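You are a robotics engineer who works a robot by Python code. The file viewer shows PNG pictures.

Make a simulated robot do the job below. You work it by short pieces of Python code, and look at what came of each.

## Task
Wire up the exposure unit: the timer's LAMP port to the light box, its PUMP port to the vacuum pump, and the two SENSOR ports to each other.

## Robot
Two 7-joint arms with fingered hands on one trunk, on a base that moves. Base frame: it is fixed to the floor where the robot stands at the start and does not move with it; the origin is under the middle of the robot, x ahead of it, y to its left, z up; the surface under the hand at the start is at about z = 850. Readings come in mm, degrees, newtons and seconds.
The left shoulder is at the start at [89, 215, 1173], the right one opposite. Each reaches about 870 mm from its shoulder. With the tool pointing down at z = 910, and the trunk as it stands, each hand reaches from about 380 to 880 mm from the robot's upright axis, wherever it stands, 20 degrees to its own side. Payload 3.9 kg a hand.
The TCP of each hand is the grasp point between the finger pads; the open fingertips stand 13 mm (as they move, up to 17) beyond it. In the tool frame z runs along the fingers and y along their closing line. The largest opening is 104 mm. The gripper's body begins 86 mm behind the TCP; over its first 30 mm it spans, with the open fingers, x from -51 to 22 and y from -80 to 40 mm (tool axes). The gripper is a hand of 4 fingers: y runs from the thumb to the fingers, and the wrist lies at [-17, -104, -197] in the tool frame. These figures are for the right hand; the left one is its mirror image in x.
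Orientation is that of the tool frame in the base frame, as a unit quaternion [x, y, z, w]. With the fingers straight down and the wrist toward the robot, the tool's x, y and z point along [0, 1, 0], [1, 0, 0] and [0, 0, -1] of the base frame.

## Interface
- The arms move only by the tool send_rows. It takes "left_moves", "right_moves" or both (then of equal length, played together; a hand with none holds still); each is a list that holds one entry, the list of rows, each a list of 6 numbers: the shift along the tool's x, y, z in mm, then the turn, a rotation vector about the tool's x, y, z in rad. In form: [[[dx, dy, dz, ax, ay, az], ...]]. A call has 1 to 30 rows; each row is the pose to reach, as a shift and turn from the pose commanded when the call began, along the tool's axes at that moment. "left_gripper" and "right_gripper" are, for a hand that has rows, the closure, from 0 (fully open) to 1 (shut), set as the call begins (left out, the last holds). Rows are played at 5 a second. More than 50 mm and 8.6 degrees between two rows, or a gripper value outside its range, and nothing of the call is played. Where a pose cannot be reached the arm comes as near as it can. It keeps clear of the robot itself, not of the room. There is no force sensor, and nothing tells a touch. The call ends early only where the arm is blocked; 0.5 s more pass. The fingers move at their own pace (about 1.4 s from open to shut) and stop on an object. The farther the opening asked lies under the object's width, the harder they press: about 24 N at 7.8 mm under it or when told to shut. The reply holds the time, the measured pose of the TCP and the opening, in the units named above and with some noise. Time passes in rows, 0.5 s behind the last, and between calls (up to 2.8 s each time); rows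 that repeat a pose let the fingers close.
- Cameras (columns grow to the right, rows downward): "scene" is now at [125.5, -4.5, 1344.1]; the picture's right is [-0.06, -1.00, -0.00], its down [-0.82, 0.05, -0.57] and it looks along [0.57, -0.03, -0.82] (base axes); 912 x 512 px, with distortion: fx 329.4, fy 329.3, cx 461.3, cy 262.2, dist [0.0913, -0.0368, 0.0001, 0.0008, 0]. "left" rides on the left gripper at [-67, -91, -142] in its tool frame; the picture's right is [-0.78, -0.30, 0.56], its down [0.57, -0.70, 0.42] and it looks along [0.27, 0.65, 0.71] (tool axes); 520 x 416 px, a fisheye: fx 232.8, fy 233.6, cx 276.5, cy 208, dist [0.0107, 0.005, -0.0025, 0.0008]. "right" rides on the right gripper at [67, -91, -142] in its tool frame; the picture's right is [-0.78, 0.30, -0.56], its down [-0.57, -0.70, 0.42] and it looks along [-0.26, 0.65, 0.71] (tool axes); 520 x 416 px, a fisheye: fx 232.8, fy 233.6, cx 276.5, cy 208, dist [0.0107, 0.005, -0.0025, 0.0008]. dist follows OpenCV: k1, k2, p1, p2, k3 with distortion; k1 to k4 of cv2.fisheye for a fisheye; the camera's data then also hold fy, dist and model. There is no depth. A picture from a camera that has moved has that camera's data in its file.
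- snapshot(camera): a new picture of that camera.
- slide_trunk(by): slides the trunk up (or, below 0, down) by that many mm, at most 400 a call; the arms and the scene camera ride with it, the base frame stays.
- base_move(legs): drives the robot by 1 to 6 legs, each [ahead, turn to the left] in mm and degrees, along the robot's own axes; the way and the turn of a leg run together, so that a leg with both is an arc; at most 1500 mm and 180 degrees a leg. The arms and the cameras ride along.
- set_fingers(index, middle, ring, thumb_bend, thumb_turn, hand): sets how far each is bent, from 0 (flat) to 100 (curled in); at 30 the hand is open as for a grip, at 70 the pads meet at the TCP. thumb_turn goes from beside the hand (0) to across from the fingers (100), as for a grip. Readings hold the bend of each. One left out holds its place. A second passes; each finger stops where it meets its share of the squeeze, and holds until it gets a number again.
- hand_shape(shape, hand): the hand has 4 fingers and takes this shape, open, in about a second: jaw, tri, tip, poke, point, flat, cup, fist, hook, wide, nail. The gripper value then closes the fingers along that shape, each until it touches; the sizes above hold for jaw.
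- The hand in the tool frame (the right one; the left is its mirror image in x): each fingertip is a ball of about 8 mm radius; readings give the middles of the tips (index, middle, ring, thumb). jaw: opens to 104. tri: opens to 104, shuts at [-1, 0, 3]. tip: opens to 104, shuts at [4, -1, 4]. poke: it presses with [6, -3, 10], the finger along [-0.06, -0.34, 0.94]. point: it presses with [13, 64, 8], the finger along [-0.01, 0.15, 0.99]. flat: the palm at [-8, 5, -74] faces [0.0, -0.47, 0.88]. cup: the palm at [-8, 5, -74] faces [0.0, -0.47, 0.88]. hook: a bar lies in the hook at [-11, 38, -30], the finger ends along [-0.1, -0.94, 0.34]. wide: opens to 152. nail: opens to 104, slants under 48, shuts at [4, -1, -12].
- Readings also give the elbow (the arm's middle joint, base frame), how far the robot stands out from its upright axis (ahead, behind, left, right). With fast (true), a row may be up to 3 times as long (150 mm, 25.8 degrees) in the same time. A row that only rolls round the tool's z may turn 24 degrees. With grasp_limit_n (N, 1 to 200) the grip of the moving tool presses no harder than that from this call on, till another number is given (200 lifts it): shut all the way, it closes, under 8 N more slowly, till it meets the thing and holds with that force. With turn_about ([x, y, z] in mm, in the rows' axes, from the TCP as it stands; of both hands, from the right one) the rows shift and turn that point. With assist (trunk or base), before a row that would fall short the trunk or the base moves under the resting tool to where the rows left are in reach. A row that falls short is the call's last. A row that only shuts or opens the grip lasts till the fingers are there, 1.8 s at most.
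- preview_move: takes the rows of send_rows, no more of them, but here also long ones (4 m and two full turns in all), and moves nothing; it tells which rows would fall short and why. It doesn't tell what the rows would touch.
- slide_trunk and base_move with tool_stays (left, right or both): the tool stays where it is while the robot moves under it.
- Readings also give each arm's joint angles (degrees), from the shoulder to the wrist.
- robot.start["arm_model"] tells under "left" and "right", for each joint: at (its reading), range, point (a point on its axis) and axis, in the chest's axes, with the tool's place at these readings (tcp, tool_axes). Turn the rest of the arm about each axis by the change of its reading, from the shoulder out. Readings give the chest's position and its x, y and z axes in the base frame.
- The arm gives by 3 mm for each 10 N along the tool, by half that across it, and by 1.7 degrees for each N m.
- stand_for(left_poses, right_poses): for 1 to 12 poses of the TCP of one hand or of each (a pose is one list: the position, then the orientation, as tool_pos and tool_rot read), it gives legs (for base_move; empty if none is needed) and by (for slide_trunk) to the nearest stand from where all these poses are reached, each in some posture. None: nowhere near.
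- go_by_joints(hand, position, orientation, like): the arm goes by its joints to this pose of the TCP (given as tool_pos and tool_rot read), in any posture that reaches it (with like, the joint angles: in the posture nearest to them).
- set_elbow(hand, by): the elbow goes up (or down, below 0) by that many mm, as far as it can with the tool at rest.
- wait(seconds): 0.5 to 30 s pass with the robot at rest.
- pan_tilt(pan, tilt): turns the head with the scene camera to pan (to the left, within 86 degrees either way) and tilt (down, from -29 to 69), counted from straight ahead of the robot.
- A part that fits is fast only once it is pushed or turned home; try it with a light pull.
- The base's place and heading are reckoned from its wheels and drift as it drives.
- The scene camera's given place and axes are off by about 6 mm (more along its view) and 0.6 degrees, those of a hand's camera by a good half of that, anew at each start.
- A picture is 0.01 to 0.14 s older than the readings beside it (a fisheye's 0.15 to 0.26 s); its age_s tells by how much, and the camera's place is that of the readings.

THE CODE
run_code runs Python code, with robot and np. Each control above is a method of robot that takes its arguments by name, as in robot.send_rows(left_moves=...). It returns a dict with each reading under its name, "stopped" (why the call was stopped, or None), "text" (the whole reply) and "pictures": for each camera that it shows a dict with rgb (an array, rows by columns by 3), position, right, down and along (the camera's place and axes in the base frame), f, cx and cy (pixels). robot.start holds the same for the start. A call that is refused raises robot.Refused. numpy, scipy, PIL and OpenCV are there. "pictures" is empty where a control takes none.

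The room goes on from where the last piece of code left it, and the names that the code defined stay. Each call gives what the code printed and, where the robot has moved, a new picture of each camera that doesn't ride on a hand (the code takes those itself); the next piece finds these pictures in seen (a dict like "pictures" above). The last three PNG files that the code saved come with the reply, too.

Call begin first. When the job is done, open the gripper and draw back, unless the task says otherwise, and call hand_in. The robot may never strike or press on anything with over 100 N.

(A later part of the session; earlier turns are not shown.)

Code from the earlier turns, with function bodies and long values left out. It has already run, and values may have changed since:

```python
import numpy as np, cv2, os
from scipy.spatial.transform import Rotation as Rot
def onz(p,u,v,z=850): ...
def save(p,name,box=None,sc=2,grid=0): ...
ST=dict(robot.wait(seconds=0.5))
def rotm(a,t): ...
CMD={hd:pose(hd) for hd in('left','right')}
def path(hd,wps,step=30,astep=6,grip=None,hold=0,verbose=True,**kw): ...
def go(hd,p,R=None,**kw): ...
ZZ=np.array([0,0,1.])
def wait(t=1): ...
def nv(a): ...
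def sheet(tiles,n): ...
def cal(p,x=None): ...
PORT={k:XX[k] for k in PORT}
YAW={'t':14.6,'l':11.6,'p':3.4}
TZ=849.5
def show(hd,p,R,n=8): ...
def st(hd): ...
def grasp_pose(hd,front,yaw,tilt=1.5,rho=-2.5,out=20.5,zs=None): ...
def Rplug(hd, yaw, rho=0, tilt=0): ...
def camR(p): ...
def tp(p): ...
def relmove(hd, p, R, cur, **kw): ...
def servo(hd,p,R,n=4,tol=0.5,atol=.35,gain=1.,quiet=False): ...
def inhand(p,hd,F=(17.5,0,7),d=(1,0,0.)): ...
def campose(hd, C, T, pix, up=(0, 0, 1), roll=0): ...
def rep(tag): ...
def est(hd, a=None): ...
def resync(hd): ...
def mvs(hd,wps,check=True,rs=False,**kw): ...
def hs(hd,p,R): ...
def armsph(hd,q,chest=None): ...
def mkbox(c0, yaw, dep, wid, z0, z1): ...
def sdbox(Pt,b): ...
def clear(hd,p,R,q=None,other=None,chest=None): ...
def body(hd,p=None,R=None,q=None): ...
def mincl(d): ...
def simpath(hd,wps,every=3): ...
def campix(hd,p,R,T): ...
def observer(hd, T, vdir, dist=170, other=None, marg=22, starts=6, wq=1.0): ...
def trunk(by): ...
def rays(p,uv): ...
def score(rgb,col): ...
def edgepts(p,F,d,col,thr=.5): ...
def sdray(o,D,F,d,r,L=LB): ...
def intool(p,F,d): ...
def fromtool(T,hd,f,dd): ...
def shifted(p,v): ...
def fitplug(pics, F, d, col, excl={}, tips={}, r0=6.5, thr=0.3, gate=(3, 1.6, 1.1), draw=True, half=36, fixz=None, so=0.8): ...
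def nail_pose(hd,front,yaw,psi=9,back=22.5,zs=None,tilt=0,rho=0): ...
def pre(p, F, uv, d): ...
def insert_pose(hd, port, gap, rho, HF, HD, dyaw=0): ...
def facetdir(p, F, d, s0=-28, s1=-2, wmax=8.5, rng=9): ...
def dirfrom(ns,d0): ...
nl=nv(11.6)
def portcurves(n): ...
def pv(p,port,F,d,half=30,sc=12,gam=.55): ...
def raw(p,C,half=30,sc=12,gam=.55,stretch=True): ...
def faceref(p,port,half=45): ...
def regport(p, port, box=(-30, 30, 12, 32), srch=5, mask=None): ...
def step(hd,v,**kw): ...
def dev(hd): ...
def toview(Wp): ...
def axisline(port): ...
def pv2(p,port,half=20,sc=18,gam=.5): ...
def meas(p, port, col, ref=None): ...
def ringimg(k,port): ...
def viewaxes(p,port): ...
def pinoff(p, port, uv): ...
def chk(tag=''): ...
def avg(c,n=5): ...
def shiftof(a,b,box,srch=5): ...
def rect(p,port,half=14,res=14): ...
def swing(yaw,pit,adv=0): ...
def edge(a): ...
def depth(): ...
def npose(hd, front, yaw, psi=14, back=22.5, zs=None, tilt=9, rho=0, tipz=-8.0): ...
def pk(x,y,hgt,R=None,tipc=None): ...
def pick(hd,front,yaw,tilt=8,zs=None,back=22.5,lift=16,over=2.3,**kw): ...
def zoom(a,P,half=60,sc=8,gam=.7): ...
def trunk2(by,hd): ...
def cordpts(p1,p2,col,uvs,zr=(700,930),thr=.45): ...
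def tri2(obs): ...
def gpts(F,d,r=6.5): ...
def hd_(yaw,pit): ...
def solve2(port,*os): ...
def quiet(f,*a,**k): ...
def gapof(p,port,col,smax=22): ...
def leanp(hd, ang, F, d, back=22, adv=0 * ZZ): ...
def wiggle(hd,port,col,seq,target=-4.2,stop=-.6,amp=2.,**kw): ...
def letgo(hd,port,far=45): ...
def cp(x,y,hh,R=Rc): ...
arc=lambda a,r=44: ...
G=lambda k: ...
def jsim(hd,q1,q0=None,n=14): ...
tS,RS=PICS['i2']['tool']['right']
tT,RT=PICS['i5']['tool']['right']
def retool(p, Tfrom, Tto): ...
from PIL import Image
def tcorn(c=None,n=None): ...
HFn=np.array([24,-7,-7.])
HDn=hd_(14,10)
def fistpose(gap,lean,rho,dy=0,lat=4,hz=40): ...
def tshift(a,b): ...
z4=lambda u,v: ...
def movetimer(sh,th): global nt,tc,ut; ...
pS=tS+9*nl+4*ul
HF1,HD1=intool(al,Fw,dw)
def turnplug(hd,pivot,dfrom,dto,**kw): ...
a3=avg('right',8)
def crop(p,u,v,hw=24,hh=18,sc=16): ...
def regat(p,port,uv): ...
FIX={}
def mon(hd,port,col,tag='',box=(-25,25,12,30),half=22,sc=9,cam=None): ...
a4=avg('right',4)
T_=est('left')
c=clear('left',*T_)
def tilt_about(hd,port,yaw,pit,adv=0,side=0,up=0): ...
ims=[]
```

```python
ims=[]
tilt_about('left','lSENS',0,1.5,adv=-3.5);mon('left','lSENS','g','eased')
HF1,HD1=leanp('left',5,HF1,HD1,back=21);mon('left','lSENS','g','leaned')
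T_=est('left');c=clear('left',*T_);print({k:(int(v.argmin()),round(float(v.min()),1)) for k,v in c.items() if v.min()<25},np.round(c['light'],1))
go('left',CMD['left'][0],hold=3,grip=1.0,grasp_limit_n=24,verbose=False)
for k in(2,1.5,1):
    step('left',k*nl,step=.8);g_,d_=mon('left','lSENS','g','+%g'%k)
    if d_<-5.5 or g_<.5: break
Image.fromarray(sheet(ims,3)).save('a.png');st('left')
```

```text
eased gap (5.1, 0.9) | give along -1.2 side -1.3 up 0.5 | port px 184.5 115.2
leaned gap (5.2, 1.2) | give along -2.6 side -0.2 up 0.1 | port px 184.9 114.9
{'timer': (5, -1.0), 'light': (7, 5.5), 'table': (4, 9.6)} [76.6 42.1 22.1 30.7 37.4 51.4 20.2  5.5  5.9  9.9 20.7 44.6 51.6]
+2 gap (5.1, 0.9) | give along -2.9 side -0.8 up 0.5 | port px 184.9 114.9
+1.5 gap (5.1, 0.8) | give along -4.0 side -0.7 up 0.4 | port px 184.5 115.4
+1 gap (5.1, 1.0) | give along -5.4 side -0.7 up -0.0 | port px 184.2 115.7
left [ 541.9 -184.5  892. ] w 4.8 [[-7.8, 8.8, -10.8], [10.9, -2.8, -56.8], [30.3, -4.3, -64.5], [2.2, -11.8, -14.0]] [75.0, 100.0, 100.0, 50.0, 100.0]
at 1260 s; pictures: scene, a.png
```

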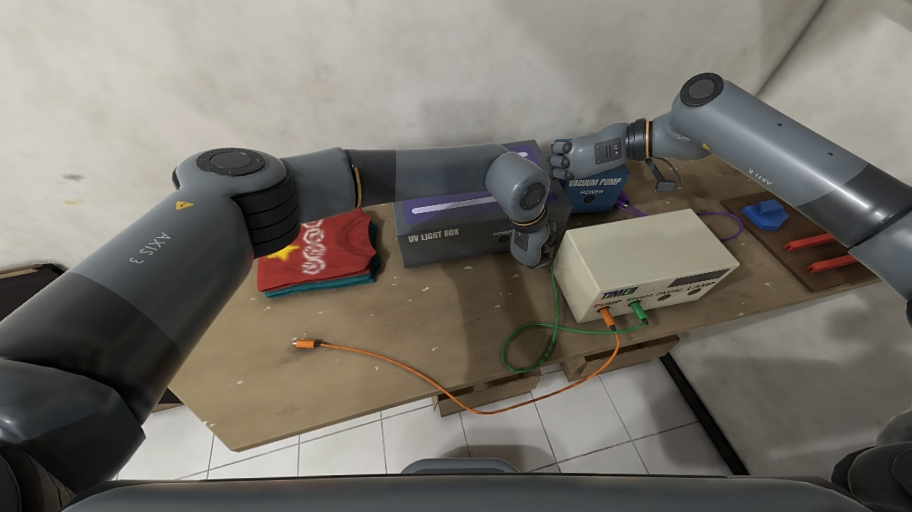

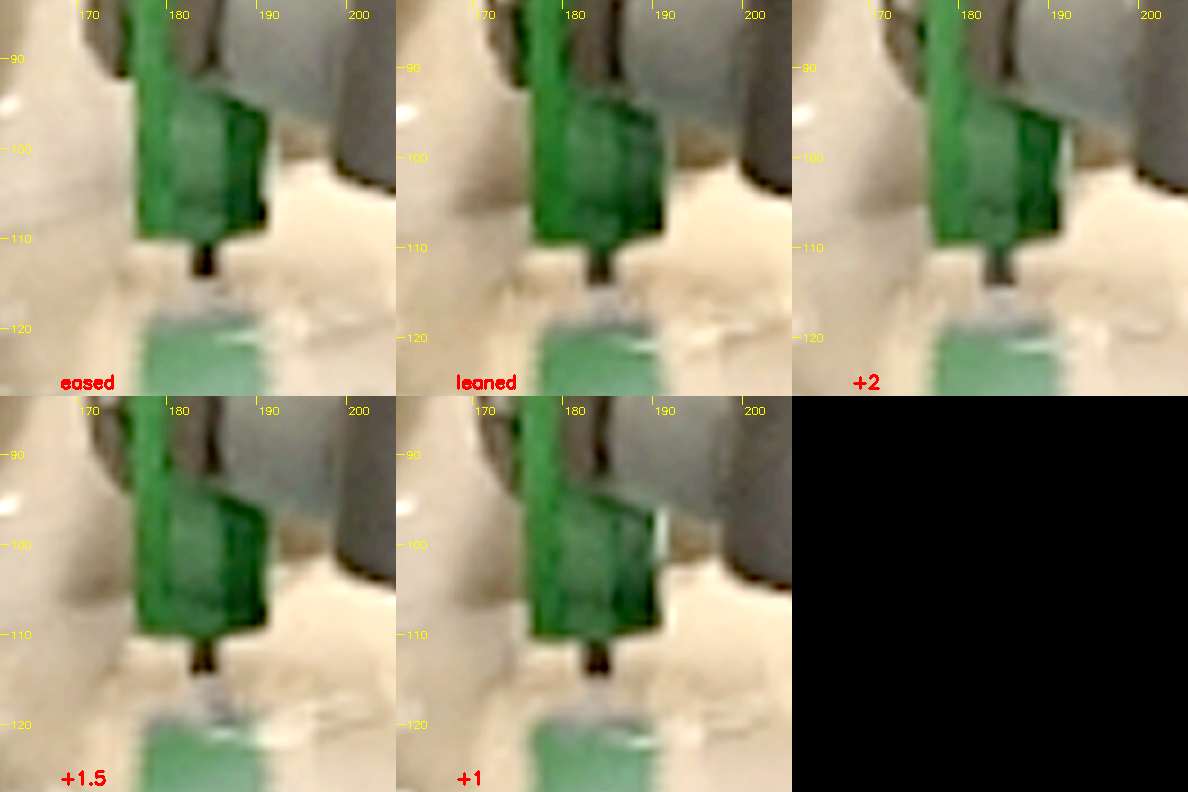

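```python
ims=[]
wiggle('left','lSENS','g',[(.8,-.6),(1.5,-1.1),(0,0),(-.8,.6),(-1.5,1.1)],target=-5.3,stop=.3)
Image.fromarray(sheet(ims,3)).save('a.png');st('left');print(dev('left'))
```

```text
y1.6 p-1.2 gap (5.1, 0.7) | give along -4.6 side -0.1 up -0.0 | port px 184.0 115.7
y3 p-2.2 gap (4.7, 1.0) | give along -6.7 side 1.0 up 0.3 | port px 184.4 115.6
y0 p0 gap (4.8, 1.0) | give along -5.9 side -0.8 up 0.6 | port px 184.2 115.7
y-1.6 p1.2 gap (4.9, 0.7) | give along -6.0 side -1.6 up 0.1 | port px 184.0 115.9
y-3 p2.2 gap (4.9, 0.6) | give along -5.8 side -2.4 up 0.9 | port px 183.9 116.2
centre gap (4.8, 0.8) | give along -6.5 side -0.5 up 0.2 | port px 183.7 116.4
left [ 542.  -184.2  891.7] w 3.9 [[-7.8, 8.8, -10.8], [10.9, -2.8, -56.8], [30.3, -4.3, -64.5], [0.6, -11.8, -13.7]] [75.0, 100.0, 100.0, 50.0, 100.0]
(array([-5.5, -0.5,  0.1]), array([0.3, 0.2, 0. ]))
at 1270 s; pictures: scene, a.png
```

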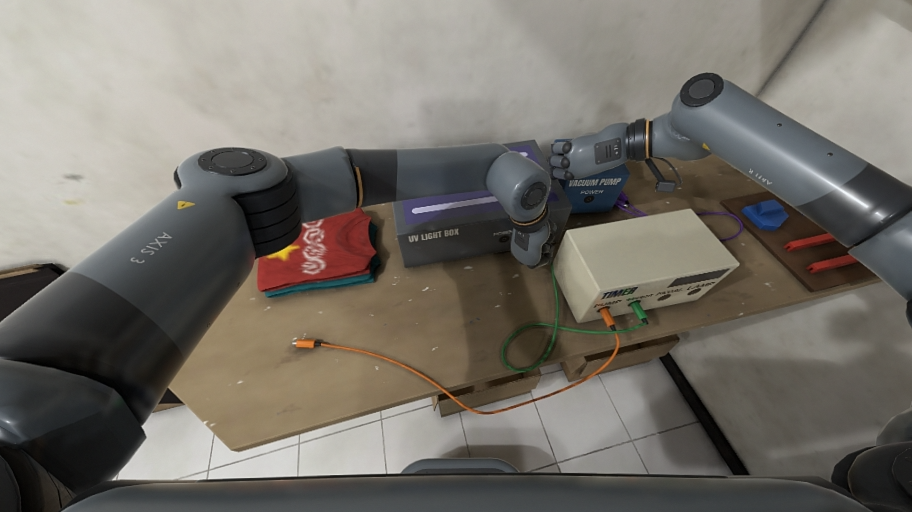

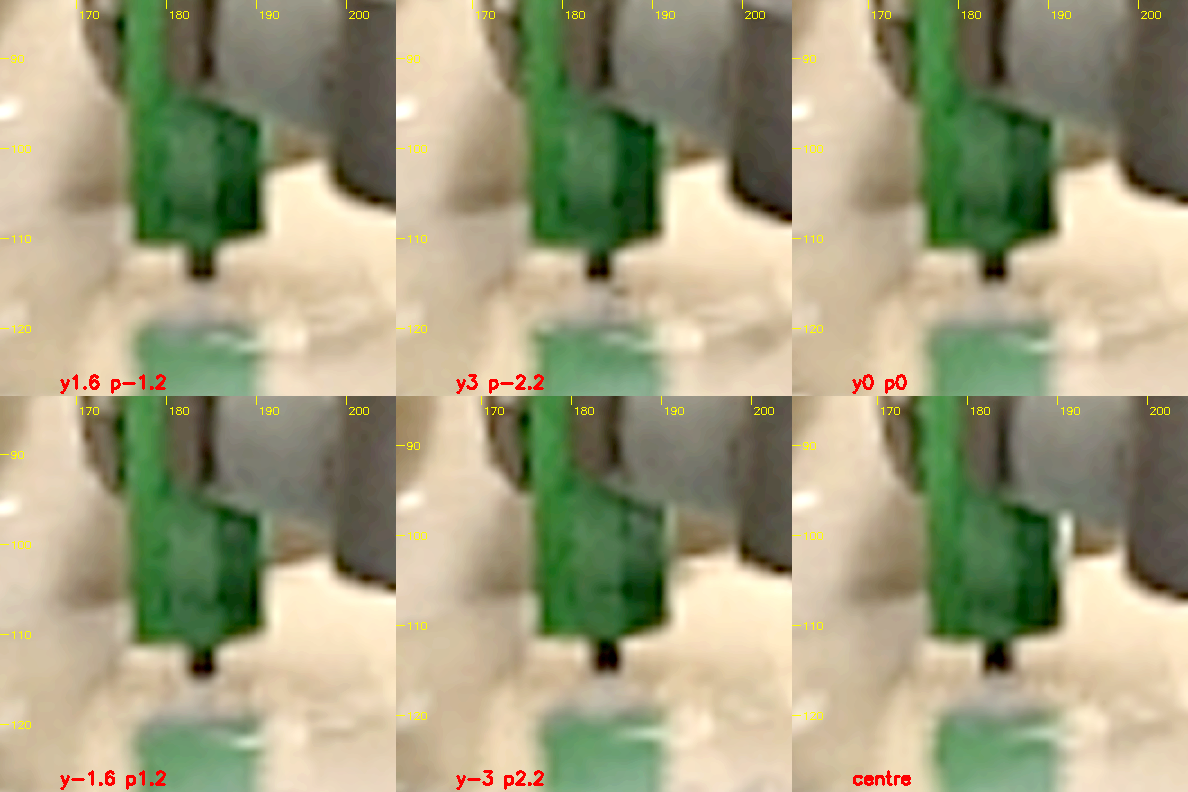

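```python
ims=[]
wiggle('left','lSENS','g',[(-.5,-.6),(-1,-1.2),(-1.5,-1.8)],target=-5.0,stop=.3)
Image.fromarray(sheet(ims,4)).save('a.png');st('left');print(dev('left'))
a4=avg('right',6);Image.fromarray(crop(a4,195,95,40,45,10)).save('b.png')
```

```text
y-1 p-1.2 gap (4.8, 0.7) | give along -6.0 side -1.6 up 0.3 | port px 183.9 116.1
y-2 p-2.4 gap (5.0, 0.5) | give along -5.4 side -1.5 up -0.1 | port px 184.0 116.1
y-3 p-3.6 gap (4.9, 0.7) | give along -5.5 side -0.7 up -0.0 | port px 184.0 116.1
centre gap (4.4, 0.8) | give along -5.0 side -0.1 up -0.3 | port px 184.2 115.9
left [ 543.  -184.1  891.1] w 3.9 [[-7.8, 8.8, -10.8], [10.9, -2.8, -56.8], [30.3, -4.3, -64.5], [2.2, -11.8, -14.4]] [75.0, 100.0, 100.0, 50.0, 100.0]
(array([-4.1,  0.1, -0.5]), array([ 0.2,  0.2, -0.2]))
at 1277 s; pictures: scene, a.png, b.png
```

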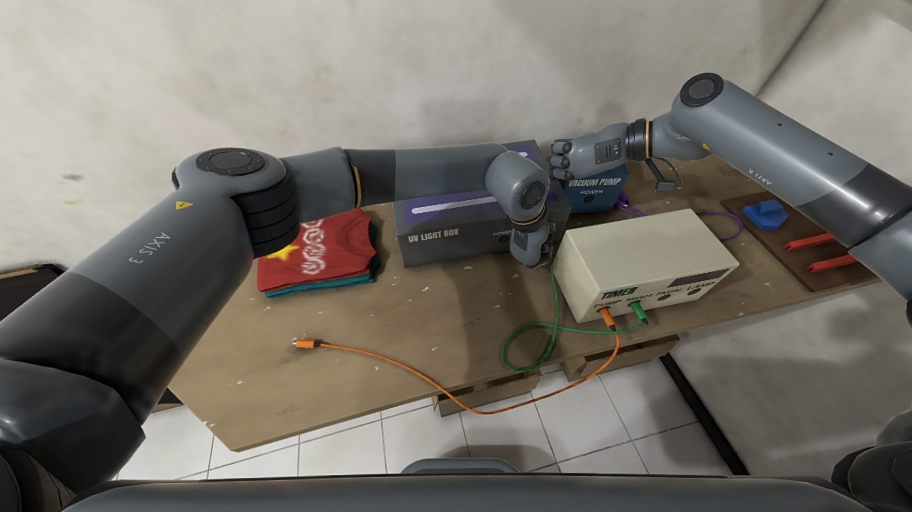

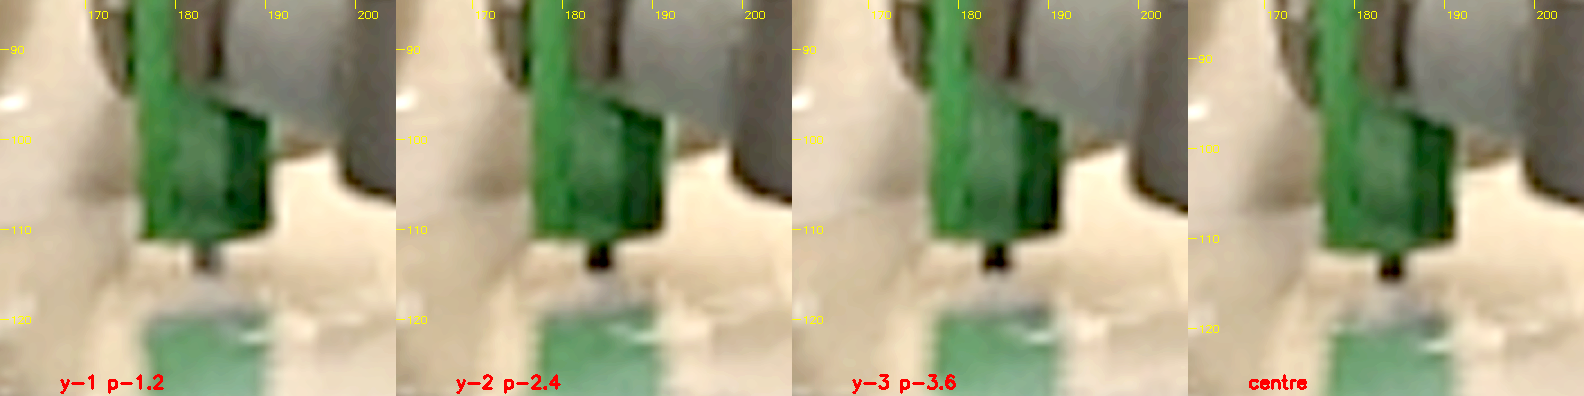

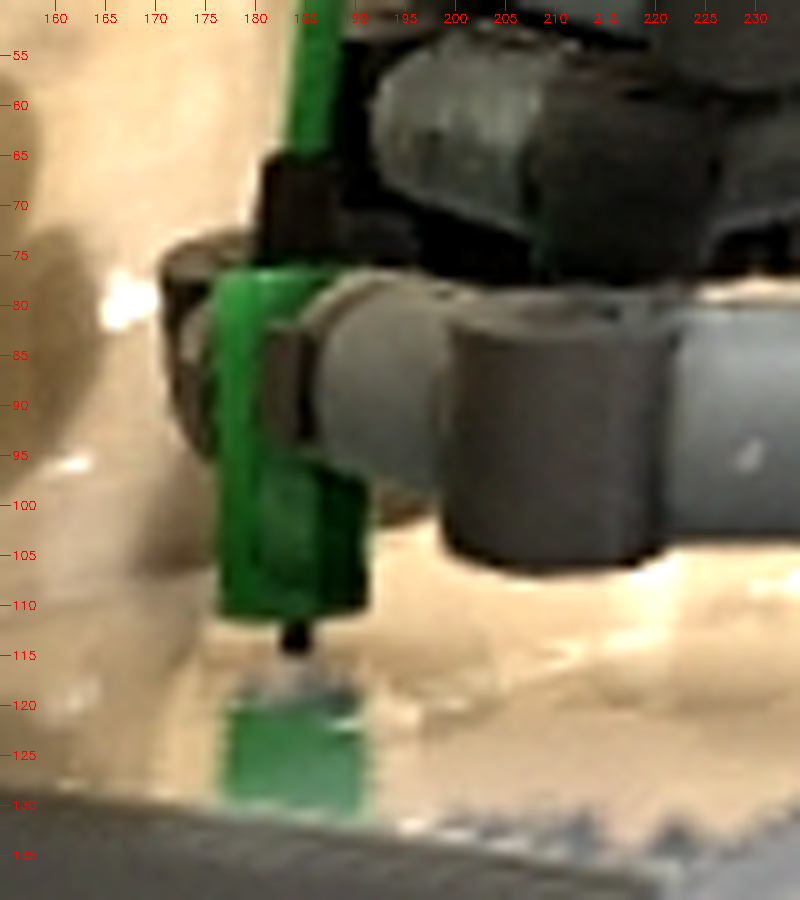

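```python
def rock(hd,port,seq,astep=1.5):
    p0,R0=CMD[hd];n=nv(YAW[port[0]]);u=nv(YAW[port[0]]+90);Pv=PORT[port]+4*n;w=[]
    for y_,p_ in list(seq)+[(0,0)]:
        Q=rotm(ZZ,np.radians(y_))@rotm(u,-np.radians(p_));w.append((Pv+Q@(p0-Pv),Q@R0))
    path(hd,w,step=1.5,astep=astep,verbose=False)
ims=[]
tilt_about('left','lSENS',-1,-1.3)
for nm,sq in(('vis',[(-2,-2.4),(2,2.4)]*2),('inv',[(2.6,-2),(-2.6,2)]*2),('vis',[(-2,-2.4),(2,2.4)]*2),('inv',[(2.6,-2),(-2.6,2)]*2)):
    rock('left','lSENS',sq);g_,d_=mon('left','lSENS','g',nm)
    if g_<1.2: break
    if d_>-5.6: step('left',min(1.2,d_+5.8)*nl,step=.8)
Image.fromarray(sheet(ims,4)).save('a.png');st('left');print(dev('left'))
a4=avg('right',6);Image.fromarray(crop(a4,195,95,40,45,10)).save('b.png')
```

```text
vis gap (3.7, 0.8) | give along -4.4 side -0.6 up 1.2 | port px 184.2 115.7
inv gap (2.6, 0.8) | give along -5.0 side -1.5 up 0.1 | port px 184.0 115.9
vis gap (2.0, 0.9) | give along -5.3 side -1.6 up -0.1 | port px 183.9 116.1
inv gap (-1.5, 0.5) | give along -3.9 side -1.5 up -0.6 | port px 184.0 116.1
left [ 545.9 -184.6  892.2] w 4.1 [[-7.8, 8.8, -10.8], [10.9, -2.8, -56.8], [30.3, -4.3, -64.5], [1.1, -12.6, -13.7]] [75.0, 100.0, 100.0, 50.0, 100.0]
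(array([-2.7, -1. , -0.7]), array([-0. , -0. ,  0.1]))
at 1299 s; pictures: scene, a.png, b.png
```

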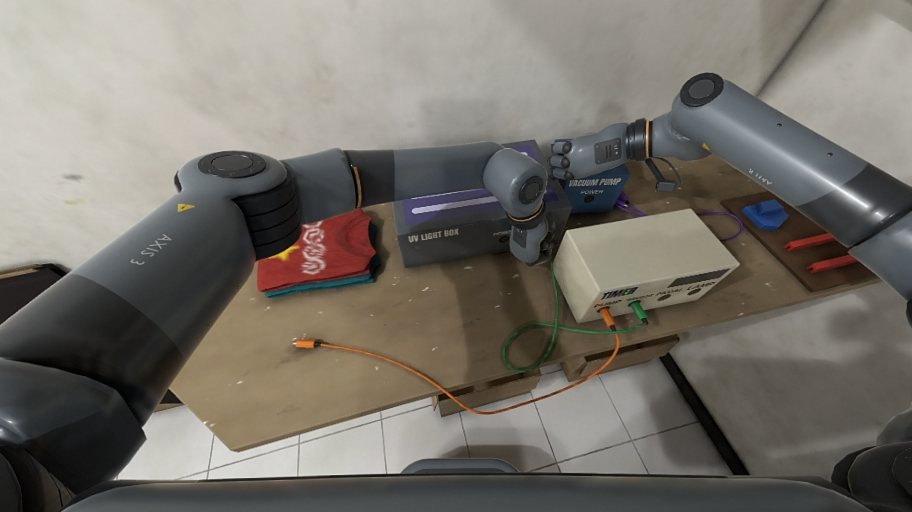

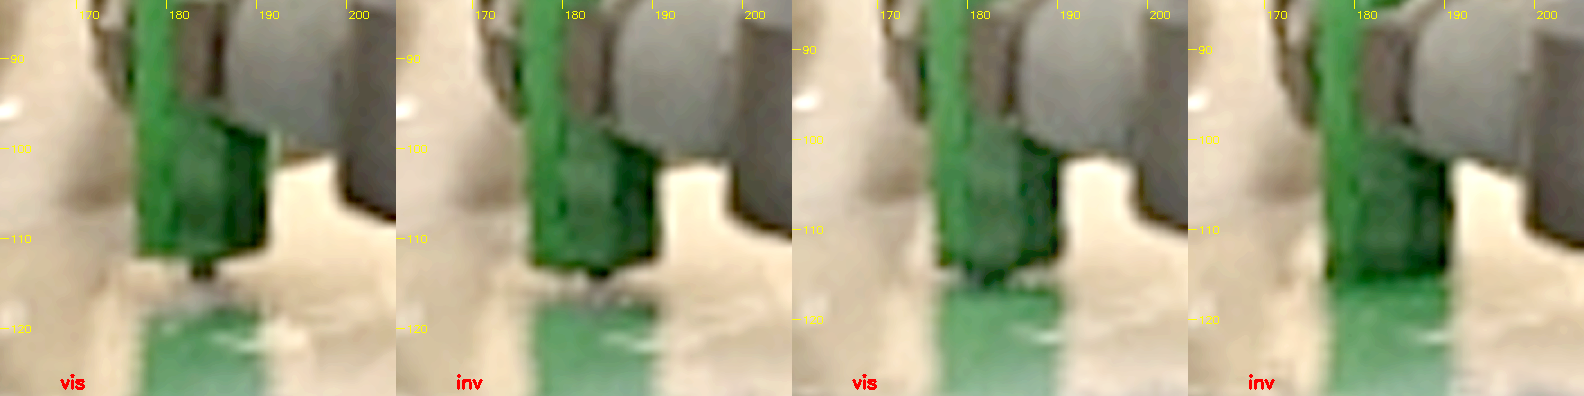

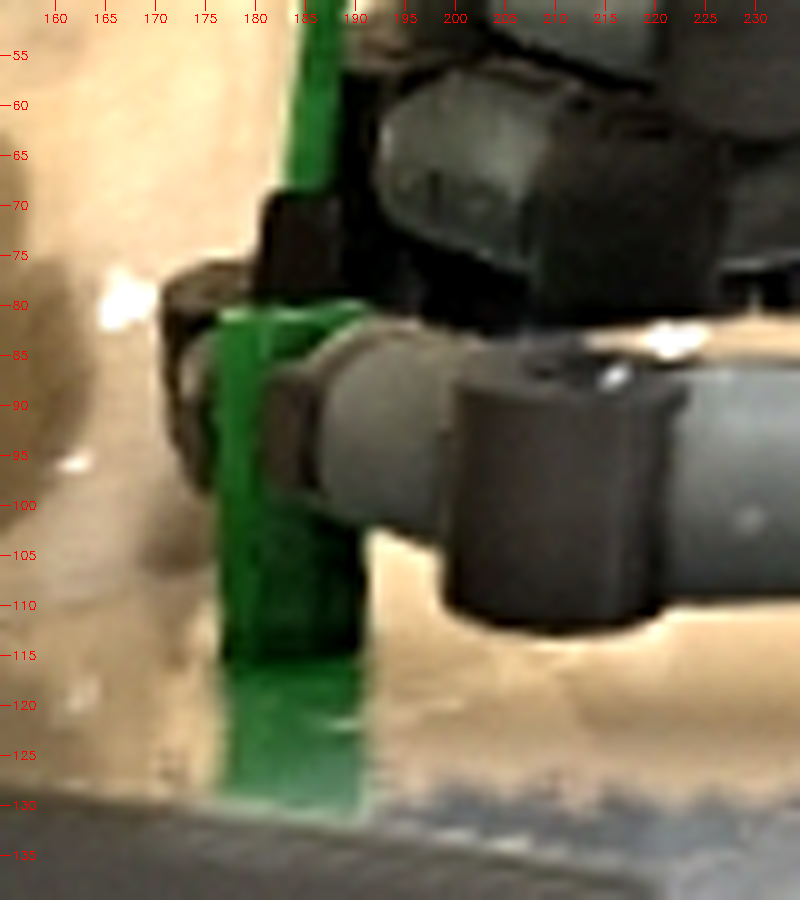

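```python
ims=[]
step('left',1.5*nl,step=.8);mon('left','lSENS','g','push')
rock('left','lSENS',[(-1.5,-1.8),(1.5,1.8),(2,-1.5),(-2,1.5)]);g_,d_=mon('left','lSENS','g','rock')
step('left',(d_+1.2)*nl,step=.8);mon('left','lSENS','g','eased')
step('left',-1.6*nl,step=.8);mon('left','lSENS','g','pull')
step('left',2.6*nl,step=.8);mon('left','lSENS','g','back')
Image.fromarray(sheet(ims,5)).save('a.png');st('left')
```

```text
push gap (-0.4, 0.9) | give along -5.0 side -1.4 up -0.3 | port px 184.0 116.1
rock gap (-0.5, 0.9) | give along -4.5 side -0.4 up 0.4 | port px 184.0 116.1
eased gap (-0.3, 1.0) | give along -1.5 side -0.6 up 0.5 | port px 184.4 115.6
pull gap (-0.6, 1.5) | give along -1.3 side -0.0 up 0.9 | port px 184.7 115.2
back gap (-1.2, 1.1) | give along -3.2 side -0.8 up 0.7 | port px 184.4 115.9
left [ 546.4 -183.4  893.9] w 5.1 [[-7.8, 8.8, -10.8], [10.9, -2.3, -57.6], [30.3, -4.3, -64.5], [0.8, -12.6, -14.2]] [75.0, 100.0, 100.0, 50.0, 100.0]
at 1309 s; pictures: scene, a.png
```

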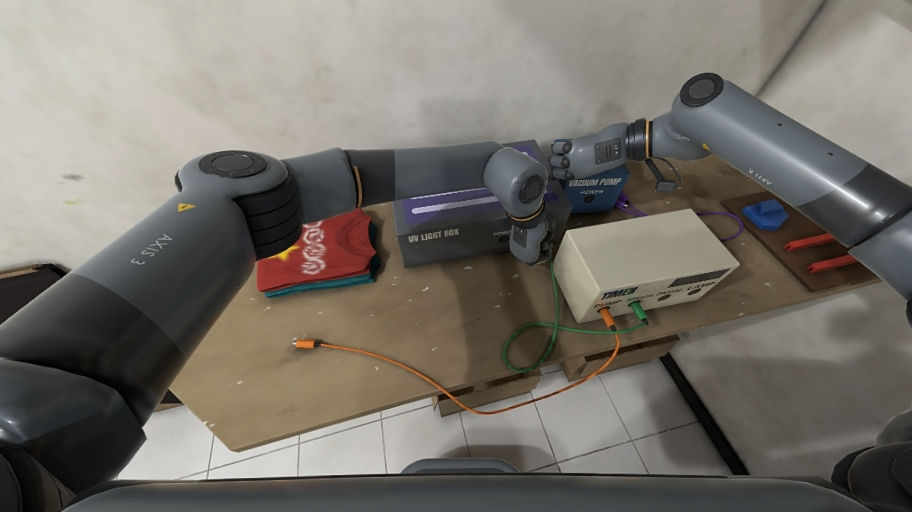

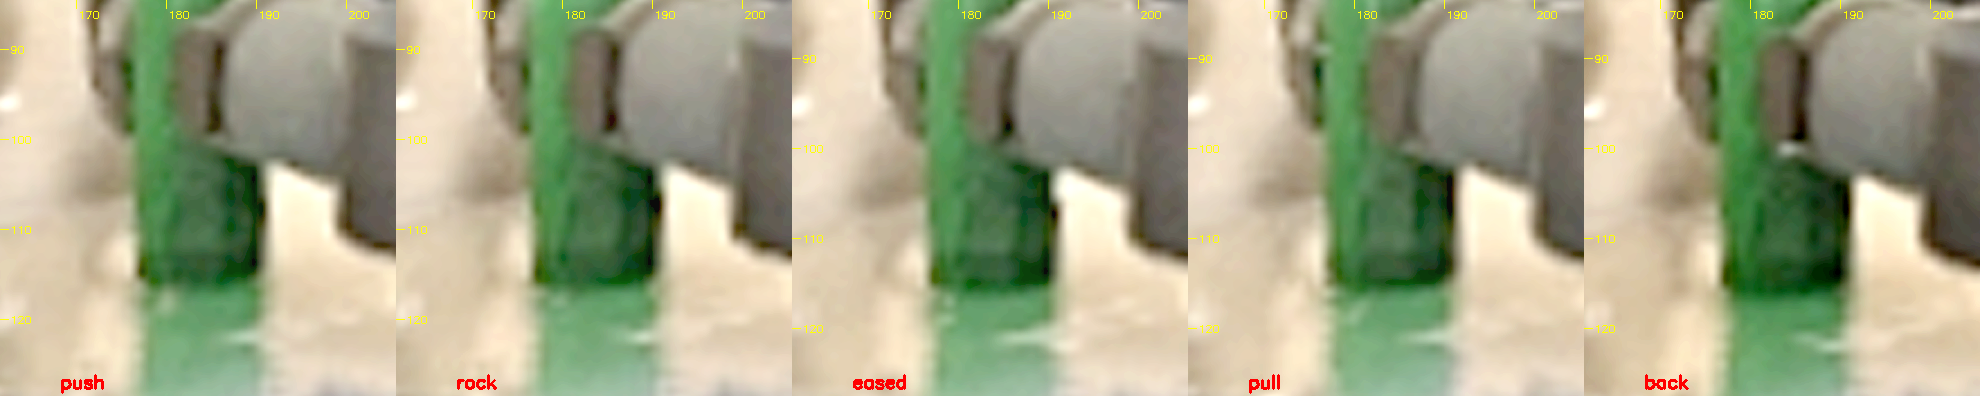

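```python
ims=[]
step('left',-3.8*nl,step=.8);mon('left','lSENS','g','pull')
step('left',5*nl,step=.8);g_,d_=mon('left','lSENS','g','press')
step('left',(d_+1.5)*nl,step=.8)
go('left',CMD['left'][0],hold=5,grip=.8,verbose=False);mon('left','lSENS','g','open');st('left')
Image.fromarray(sheet(ims,3)).save('a.png')
a4=avg('right',4);save(a4,'r.png',(160,30,380,170),6,grid=10)
p,R=CMD['left']
for dv in(0*nl,-3*nl-15*R[:,2],-3*nl-45*R[:,2],-10*nl-80*R[:,2]):
    c=clear('left',p+dv,R,other=body('right'));print({k:(int(v.argmin()),round(float(v.min()),1)) for k,v in c.items() if v.min()<25})
```

```text
pull gap (-3.2, 0.7) | give along 0.6 side -0.2 up -0.5 | port px 185.0 114.9
press gap (-3.3, 0.2) | give along -3.7 side -0.3 up 0.1 | port px 184.4 115.7
open gap (-3.3, 0.4) | give along -1.1 side -1.9 up 0.8 | port px 185.0 115.1
left [ 548.  -184.   894.6] w 21.8 [[-8.7, 18.0, -12.2], [11.0, -2.7, -46.5], [30.5, -7.8, -53.7], [0.0, -19.0, -12.9]] [72.0, 93.0, 95.0, 50.0, 100.0]
{'timer': (5, -0.7), 'light': (7, -4.2), 'table': (4, 11.0)}
{'timer': (5, 11.5), 'light': (7, 2.3), 'table': (4, 19.3)}
{'light': (8, 10.1)}
{}
at 1317 s; pictures: scene, a.png, r.png
```

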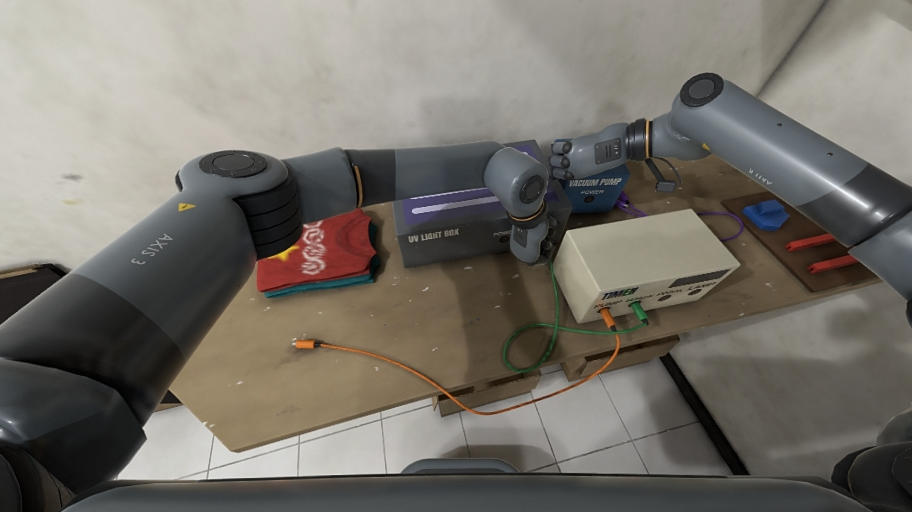

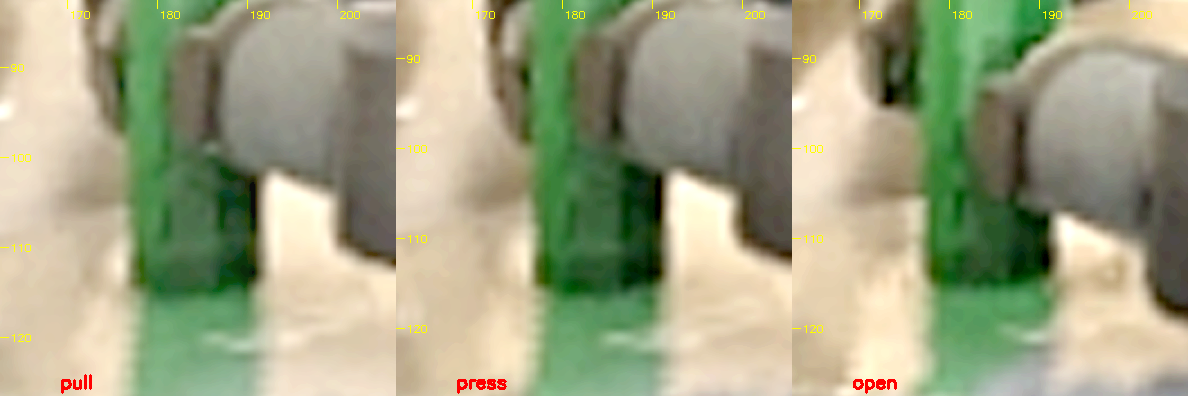

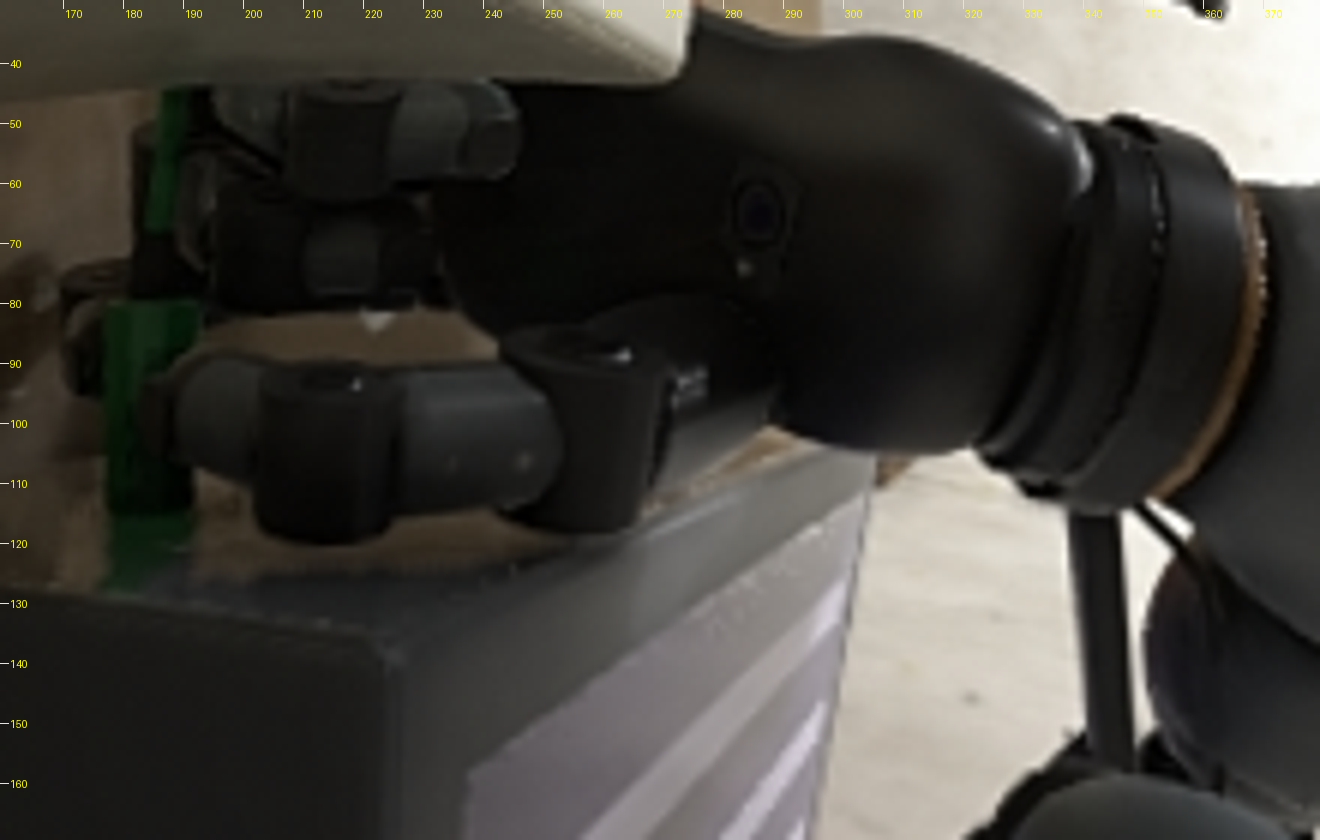

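```python
p,R=CMD['left']
mvs('left',[(p-3*nl-3*R[:,2],None),(p-5*nl-18*R[:,2],None),(p-12*nl-55*R[:,2],None)],step=4,verbose=False)
mvs('left',[(p-45*nl-120*R[:,2]+[0,0,40],None)],step=20)
wait(.6);a5=avg('right',6);al=avg('left',3)
Image.fromarray(crop(a5,185,90,40,50,9)).save('a.png');save(al,'l.png')
```

```text
left at [ 460.1 -104.1  999. ] err [ 1.8 -1.3 -0. ] 0.57 w 21.8 q [ 81.8  44.3 -79.6 102.7 -86.6  60.2  19.1] el [360.5, 327.6, 1241.7]
at 1323 s; pictures: scene, a.png, l.png
```

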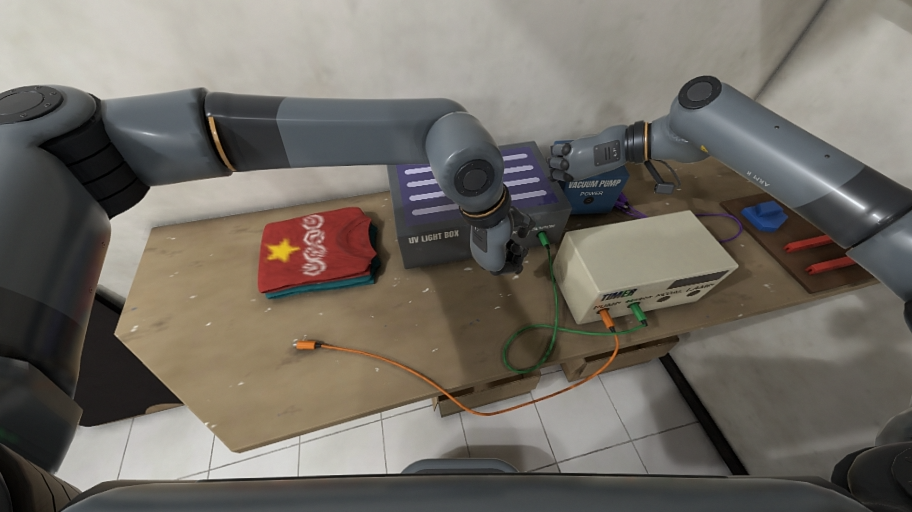

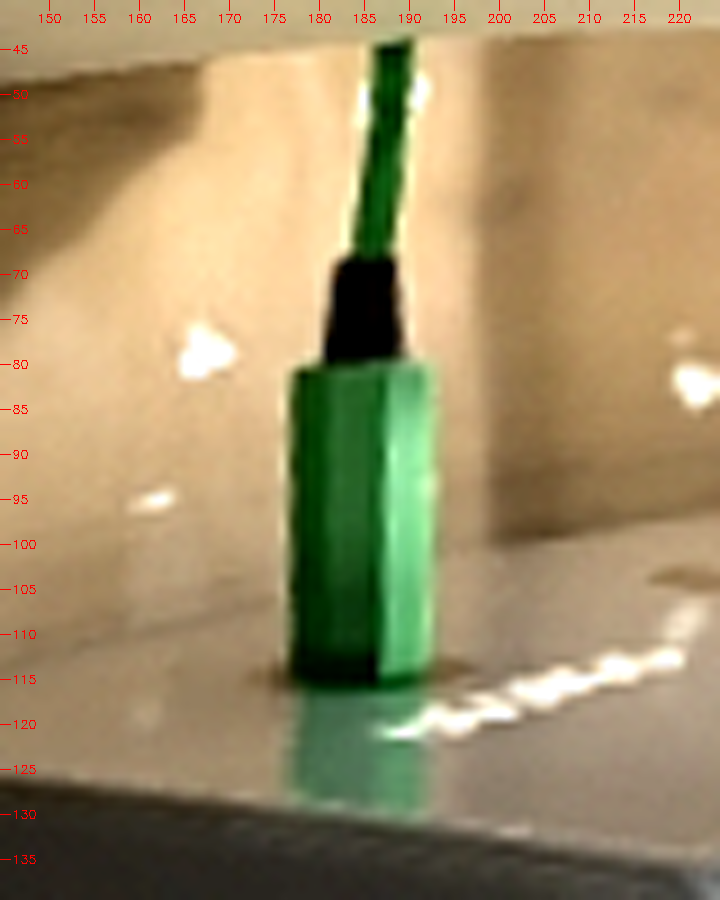

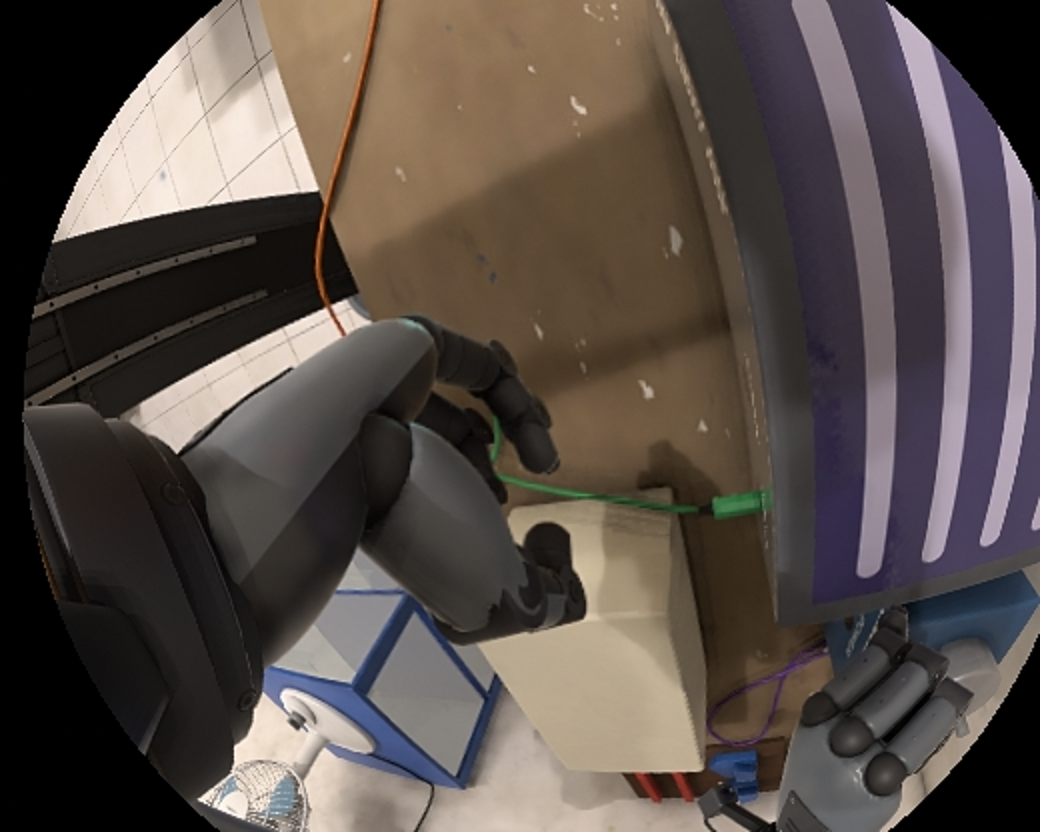

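```python
FIX.pop('lSENS')
for rho in(0,45,50,55,58,62):
    for gap in(13,0):
        p,R=insert_pose('right','pPOW',gap,rho,HFn,HDn);c=clear('right',p,R)
        print(rho,gap,np.round(p),{k:(int(v.argmin()),round(v.min())) for k,v in c.items() if v.min()<30},round(c['cyl'][11]),round(c['cyl'][12]))
s_=avg('scene',4);save(s_,'s.png',(270,320,350,370),12,grid=10)
print(ST['chest position'])
```

```text
0 13 [ 626. -291.  887.] {'timer': (3, 24), 'light': (2, 21), 'pump': (7, 12), 'cyl': (11, 1), 'table': (10, 23)} 1 28
0 0 [ 639. -290.  887.] {'light': (2, 22), 'pump': (7, -1), 'cyl': (11, 0), 'table': (10, 23)} 0 18
45 13 [ 625. -283.  890.] {'timer': (3, 18), 'pump': (7, 12), 'cyl': (11, -8), 'table': (6, 14)} -8 25
45 0 [ 638. -282.  890.] {'pump': (7, -1), 'cyl': (11, -8), 'table': (6, 14)} -8 13
50 13 [ 625. -282.  890.] {'timer': (3, 17), 'pump': (7, 12), 'cyl': (11, 0), 'table': (4, 12)} 0 29
50 0 [ 638. -281.  890.] {'pump': (7, -1), 'cyl': (11, 0), 'table': (4, 12)} 0 19
55 13 [ 625. -282.  891.] {'timer': (3, 17), 'pump': (7, 12), 'cyl': (11, 11), 'table': (4, 8)} 11 36
55 0 [ 638. -281.  891.] {'timer': (3, 30), 'pump': (7, -1), 'cyl': (11, 11), 'table': (4, 8)} 11 27
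58 13 [ 625. -281.  892.] {'timer': (3, 17), 'pump': (7, 12), 'cyl': (11, 18), 'table': (4, 6)} 18 41
58 0 [ 638. -280.  892.] {'timer': (3, 30), 'pump': (7, -1), 'cyl': (11, 18), 'table': (4, 6)} 18 33
62 13 [ 625. -281.  892.] {'timer': (3, 16), 'pump': (7, 12), 'cyl': (11, 27), 'table': (4, 3)} 27 48
62 0 [ 638. -280.  892.] {'timer': (3, 29), 'pump': (7, -1), 'cyl': (7, 24), 'table': (4, 3)} 27 41
[0.6, 0.3, 1226.1]
at 1323 s; pictures: s.png
```

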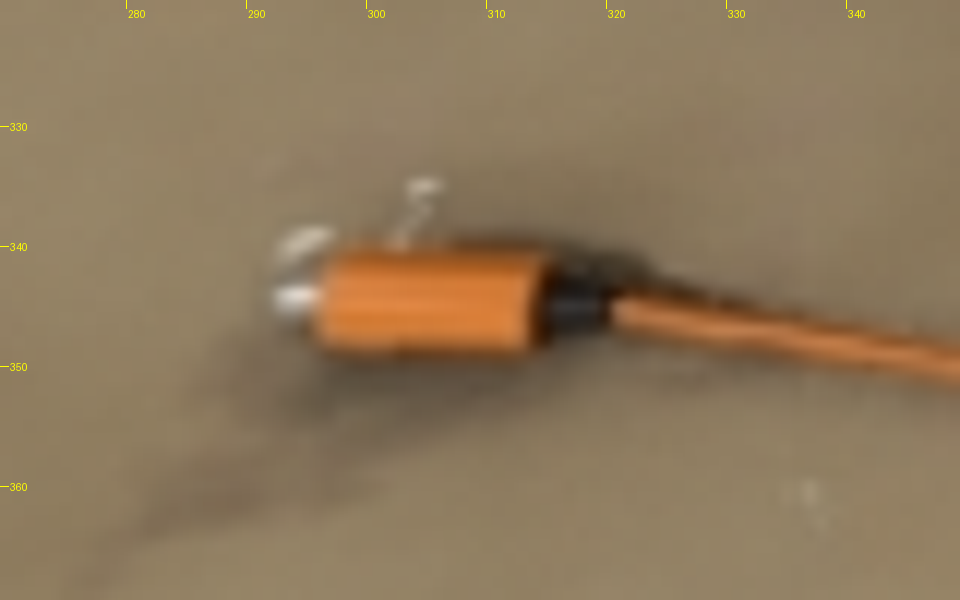

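```python
q=cal(s_);Fo=onz(q,296,344.5,TZ+6.5);Bo=onz(q,314.5,344.5,TZ+6.5);yo=np.degrees(np.arctan2(*(Fo-Bo)[1::-1]));print(Fo,Bo,yo,np.linalg.norm(Fo-Bo))
pP,RP=npose('right',Fo,yo,tilt=10);print(pP)
show('right',pP,RP)
print(robot.stand_for(right_poses=[list(map(float,pP))+list(map(float,Rot.from_matrix(RP).as_quat()))]))
```

```text
[348.6 287.4 856. ] [347.9 255.7 856. ] 88.73317204890962 31.707901136792152
[347.7 262.1 846.9]
    [  21.  -19.  -59.   86.  155.   97. -100.] el [170. -98. 981.]
    [  95.  -13.  -97.   71. -121.   78.  -48.] el [ 324.  -46. 1214.]
    [ 65. -10. -96.  87.  29. -96. 134.] el [ 310. -101. 1090.]
    [ 47. -12. -88.  83.  10. -99. 121.] el [ 261. -109. 1030.]
{'stopped': None, 'text': 'legs: []\nby: -100.0', 'legs': [], 'by': -100.0, 'pictures': {}}
at 1323 s; pictures: scene
```

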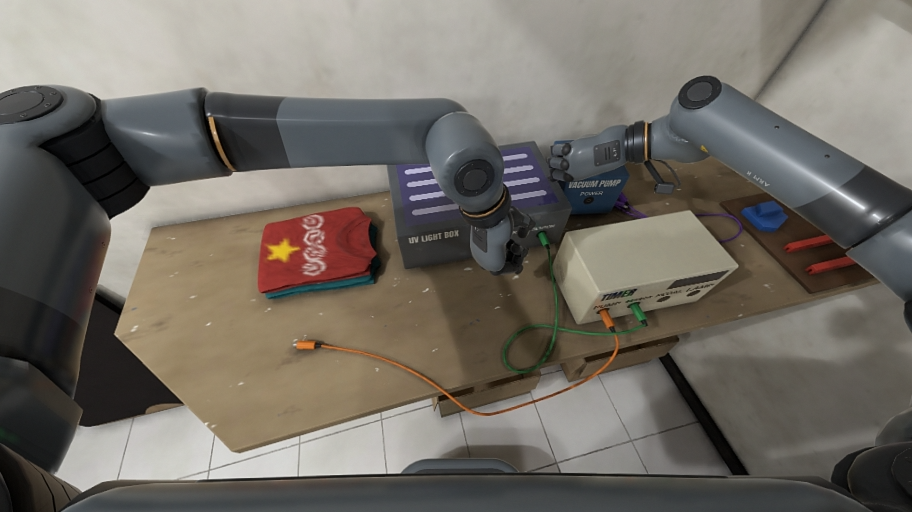

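```python
resync('left');resync('right')
Rlp=Rplug('left',-70,15,0)
wl=[(np.array([450,0,1060.]),CMD['left'][1]),(np.array([480,300,1080.]),Rplug('left',-40,30,0)),(np.array([470,560,1060.]),Rlp)]
simpath('left',wl,every=4)
Rm=np.stack([nv(90),nv(0),-ZZ],1)
wr=[(pS+[0,0,40],RS),(tT+[-20,-10,60],RT),(np.array([540,-230,1070.]),Rm),(np.array([470,0,1060.]),Rm),(pP+[20,-20,150],RP),(pP+[0,0,60],RP)]
simpath('right',wr,every=3)
```

```text
[ 458.  -84. 1011.] 0.0 [ 84.  49. -81. 106. -84.  59.  18.] el [ 351.  346. 1258.] ('light', 6, 87)
[ 450.   -0. 1060.] 0.0 [ 82.  67. -76. 116. -76.  64.   9.] el [ 296.  420. 1281.] ('light', 6, 105)
[ 461.  109. 1067.] 0.0 [ 84.  82. -80. 113. -70.  75. -36.] el [ 241.  458. 1308.] ('light', 6, 92)
[ 472.  218. 1075.] 0.0 [ 87.  91. -84. 107. -75.  83. -76.] el [ 201.  476. 1322.] ('light', 10, 146)
[ 479.  329. 1078.] 0.0 [  79.   99.  -76.  103.  -83.   83. -112.] el [ 158.  491. 1319.] ('wallB', 3, 146)
[ 474.  444. 1069.] 0.0 [  29.  109.  -33.   95.  -80.   72. -142.] el [ 105.  498. 1320.] ('wallB', 3, 121)
[ 470.  560. 1060.] 14.0 [ 136.  118. -143.   86.  -86.   63. -168.] el [  78.  500. 1305.] ('wallB', 3, 100)
worst ('light', 6, 87)
[ 661. -186. 1019.] 0.0 [  35.   58.  -24.   93.  115.  -57. -122.] el [ 234. -444. 1121.] ('cyl', 8, 12)
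[ 657. -176. 1043.] 0.0 [ 33.  51. -16. 101.  94. -62. -94.] el [ 237. -425. 1093.] ('cyl', 8, 31)
[ 651. -159. 1049.] 0.0 [ 43.  60. -33. 106.  87. -56. -60.] el [ 256. -440. 1148.] ('cyl', 8, 56)
[ 623. -177. 1054.] 0.0 [ 38.  67. -33. 117.  71. -51. -25.] el [ 226. -464. 1157.] ('cyl', 9, 74)
[ 596. -195. 1059.] 0.0 [ 34.  70. -31. 124.  57. -57.   8.] el [ 206. -475. 1161.] ('cyl', 5, 76)
[ 568. -212. 1065.] 0.0 [ 34.  76. -32. 129.  53. -65.  37.] el [ 195. -485. 1185.] ('other', 11, 80)
[ 540. -230. 1070.] 0.0 [ 40.  84. -37. 133.  57. -73.  63.] el [ 187. -493. 1225.] ('other', 11, 71)
[ 517. -153. 1067.] 0.0 [ 55.  77. -53. 138.  53. -79.  76.] el [ 233. -471. 1229.] ('other', 11, -8)
[ 493.  -77. 1063.] 0.0 [ 77.  69. -74. 139.  53. -81.  92.] el [ 287. -430. 1269.] ('other', 11, -70)
[ 470.    0. 1060.] 0.0 [ 95.  56. -88. 137.  57. -82. 106.] el [ 333. -363. 1314.] ('other', 1, -88)
[ 439.   73. 1041.] 0.0 [102.  41. -93. 132.  60. -83. 123.] el [ 361. -284. 1332.] ('other', 1, -44)
[ 409.  145. 1022.] 0.0 [108.  25. -94. 123.  64. -83. 136.] el [ 367. -201. 1337.] ('other', 1, -3)
[ 378.  218. 1003.] 0.0 [111.  10. -93. 111.  68. -83. 145.] el [ 355. -122. 1328.] ('other', 0, -22)
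[358. 252. 952.] 0.0 [103.  -1. -95. 103.  62. -86. 148.] el [ 350.  -86. 1270.] ('other', 16, -16)
[348. 262. 907.] 0.0 [ 91.  -6. -97.  97.  52. -90. 146.] el [ 345.  -81. 1205.] ('other', 15, -23)
worst ('other', 1, -88)
at 1325 s; pictures: scene
```

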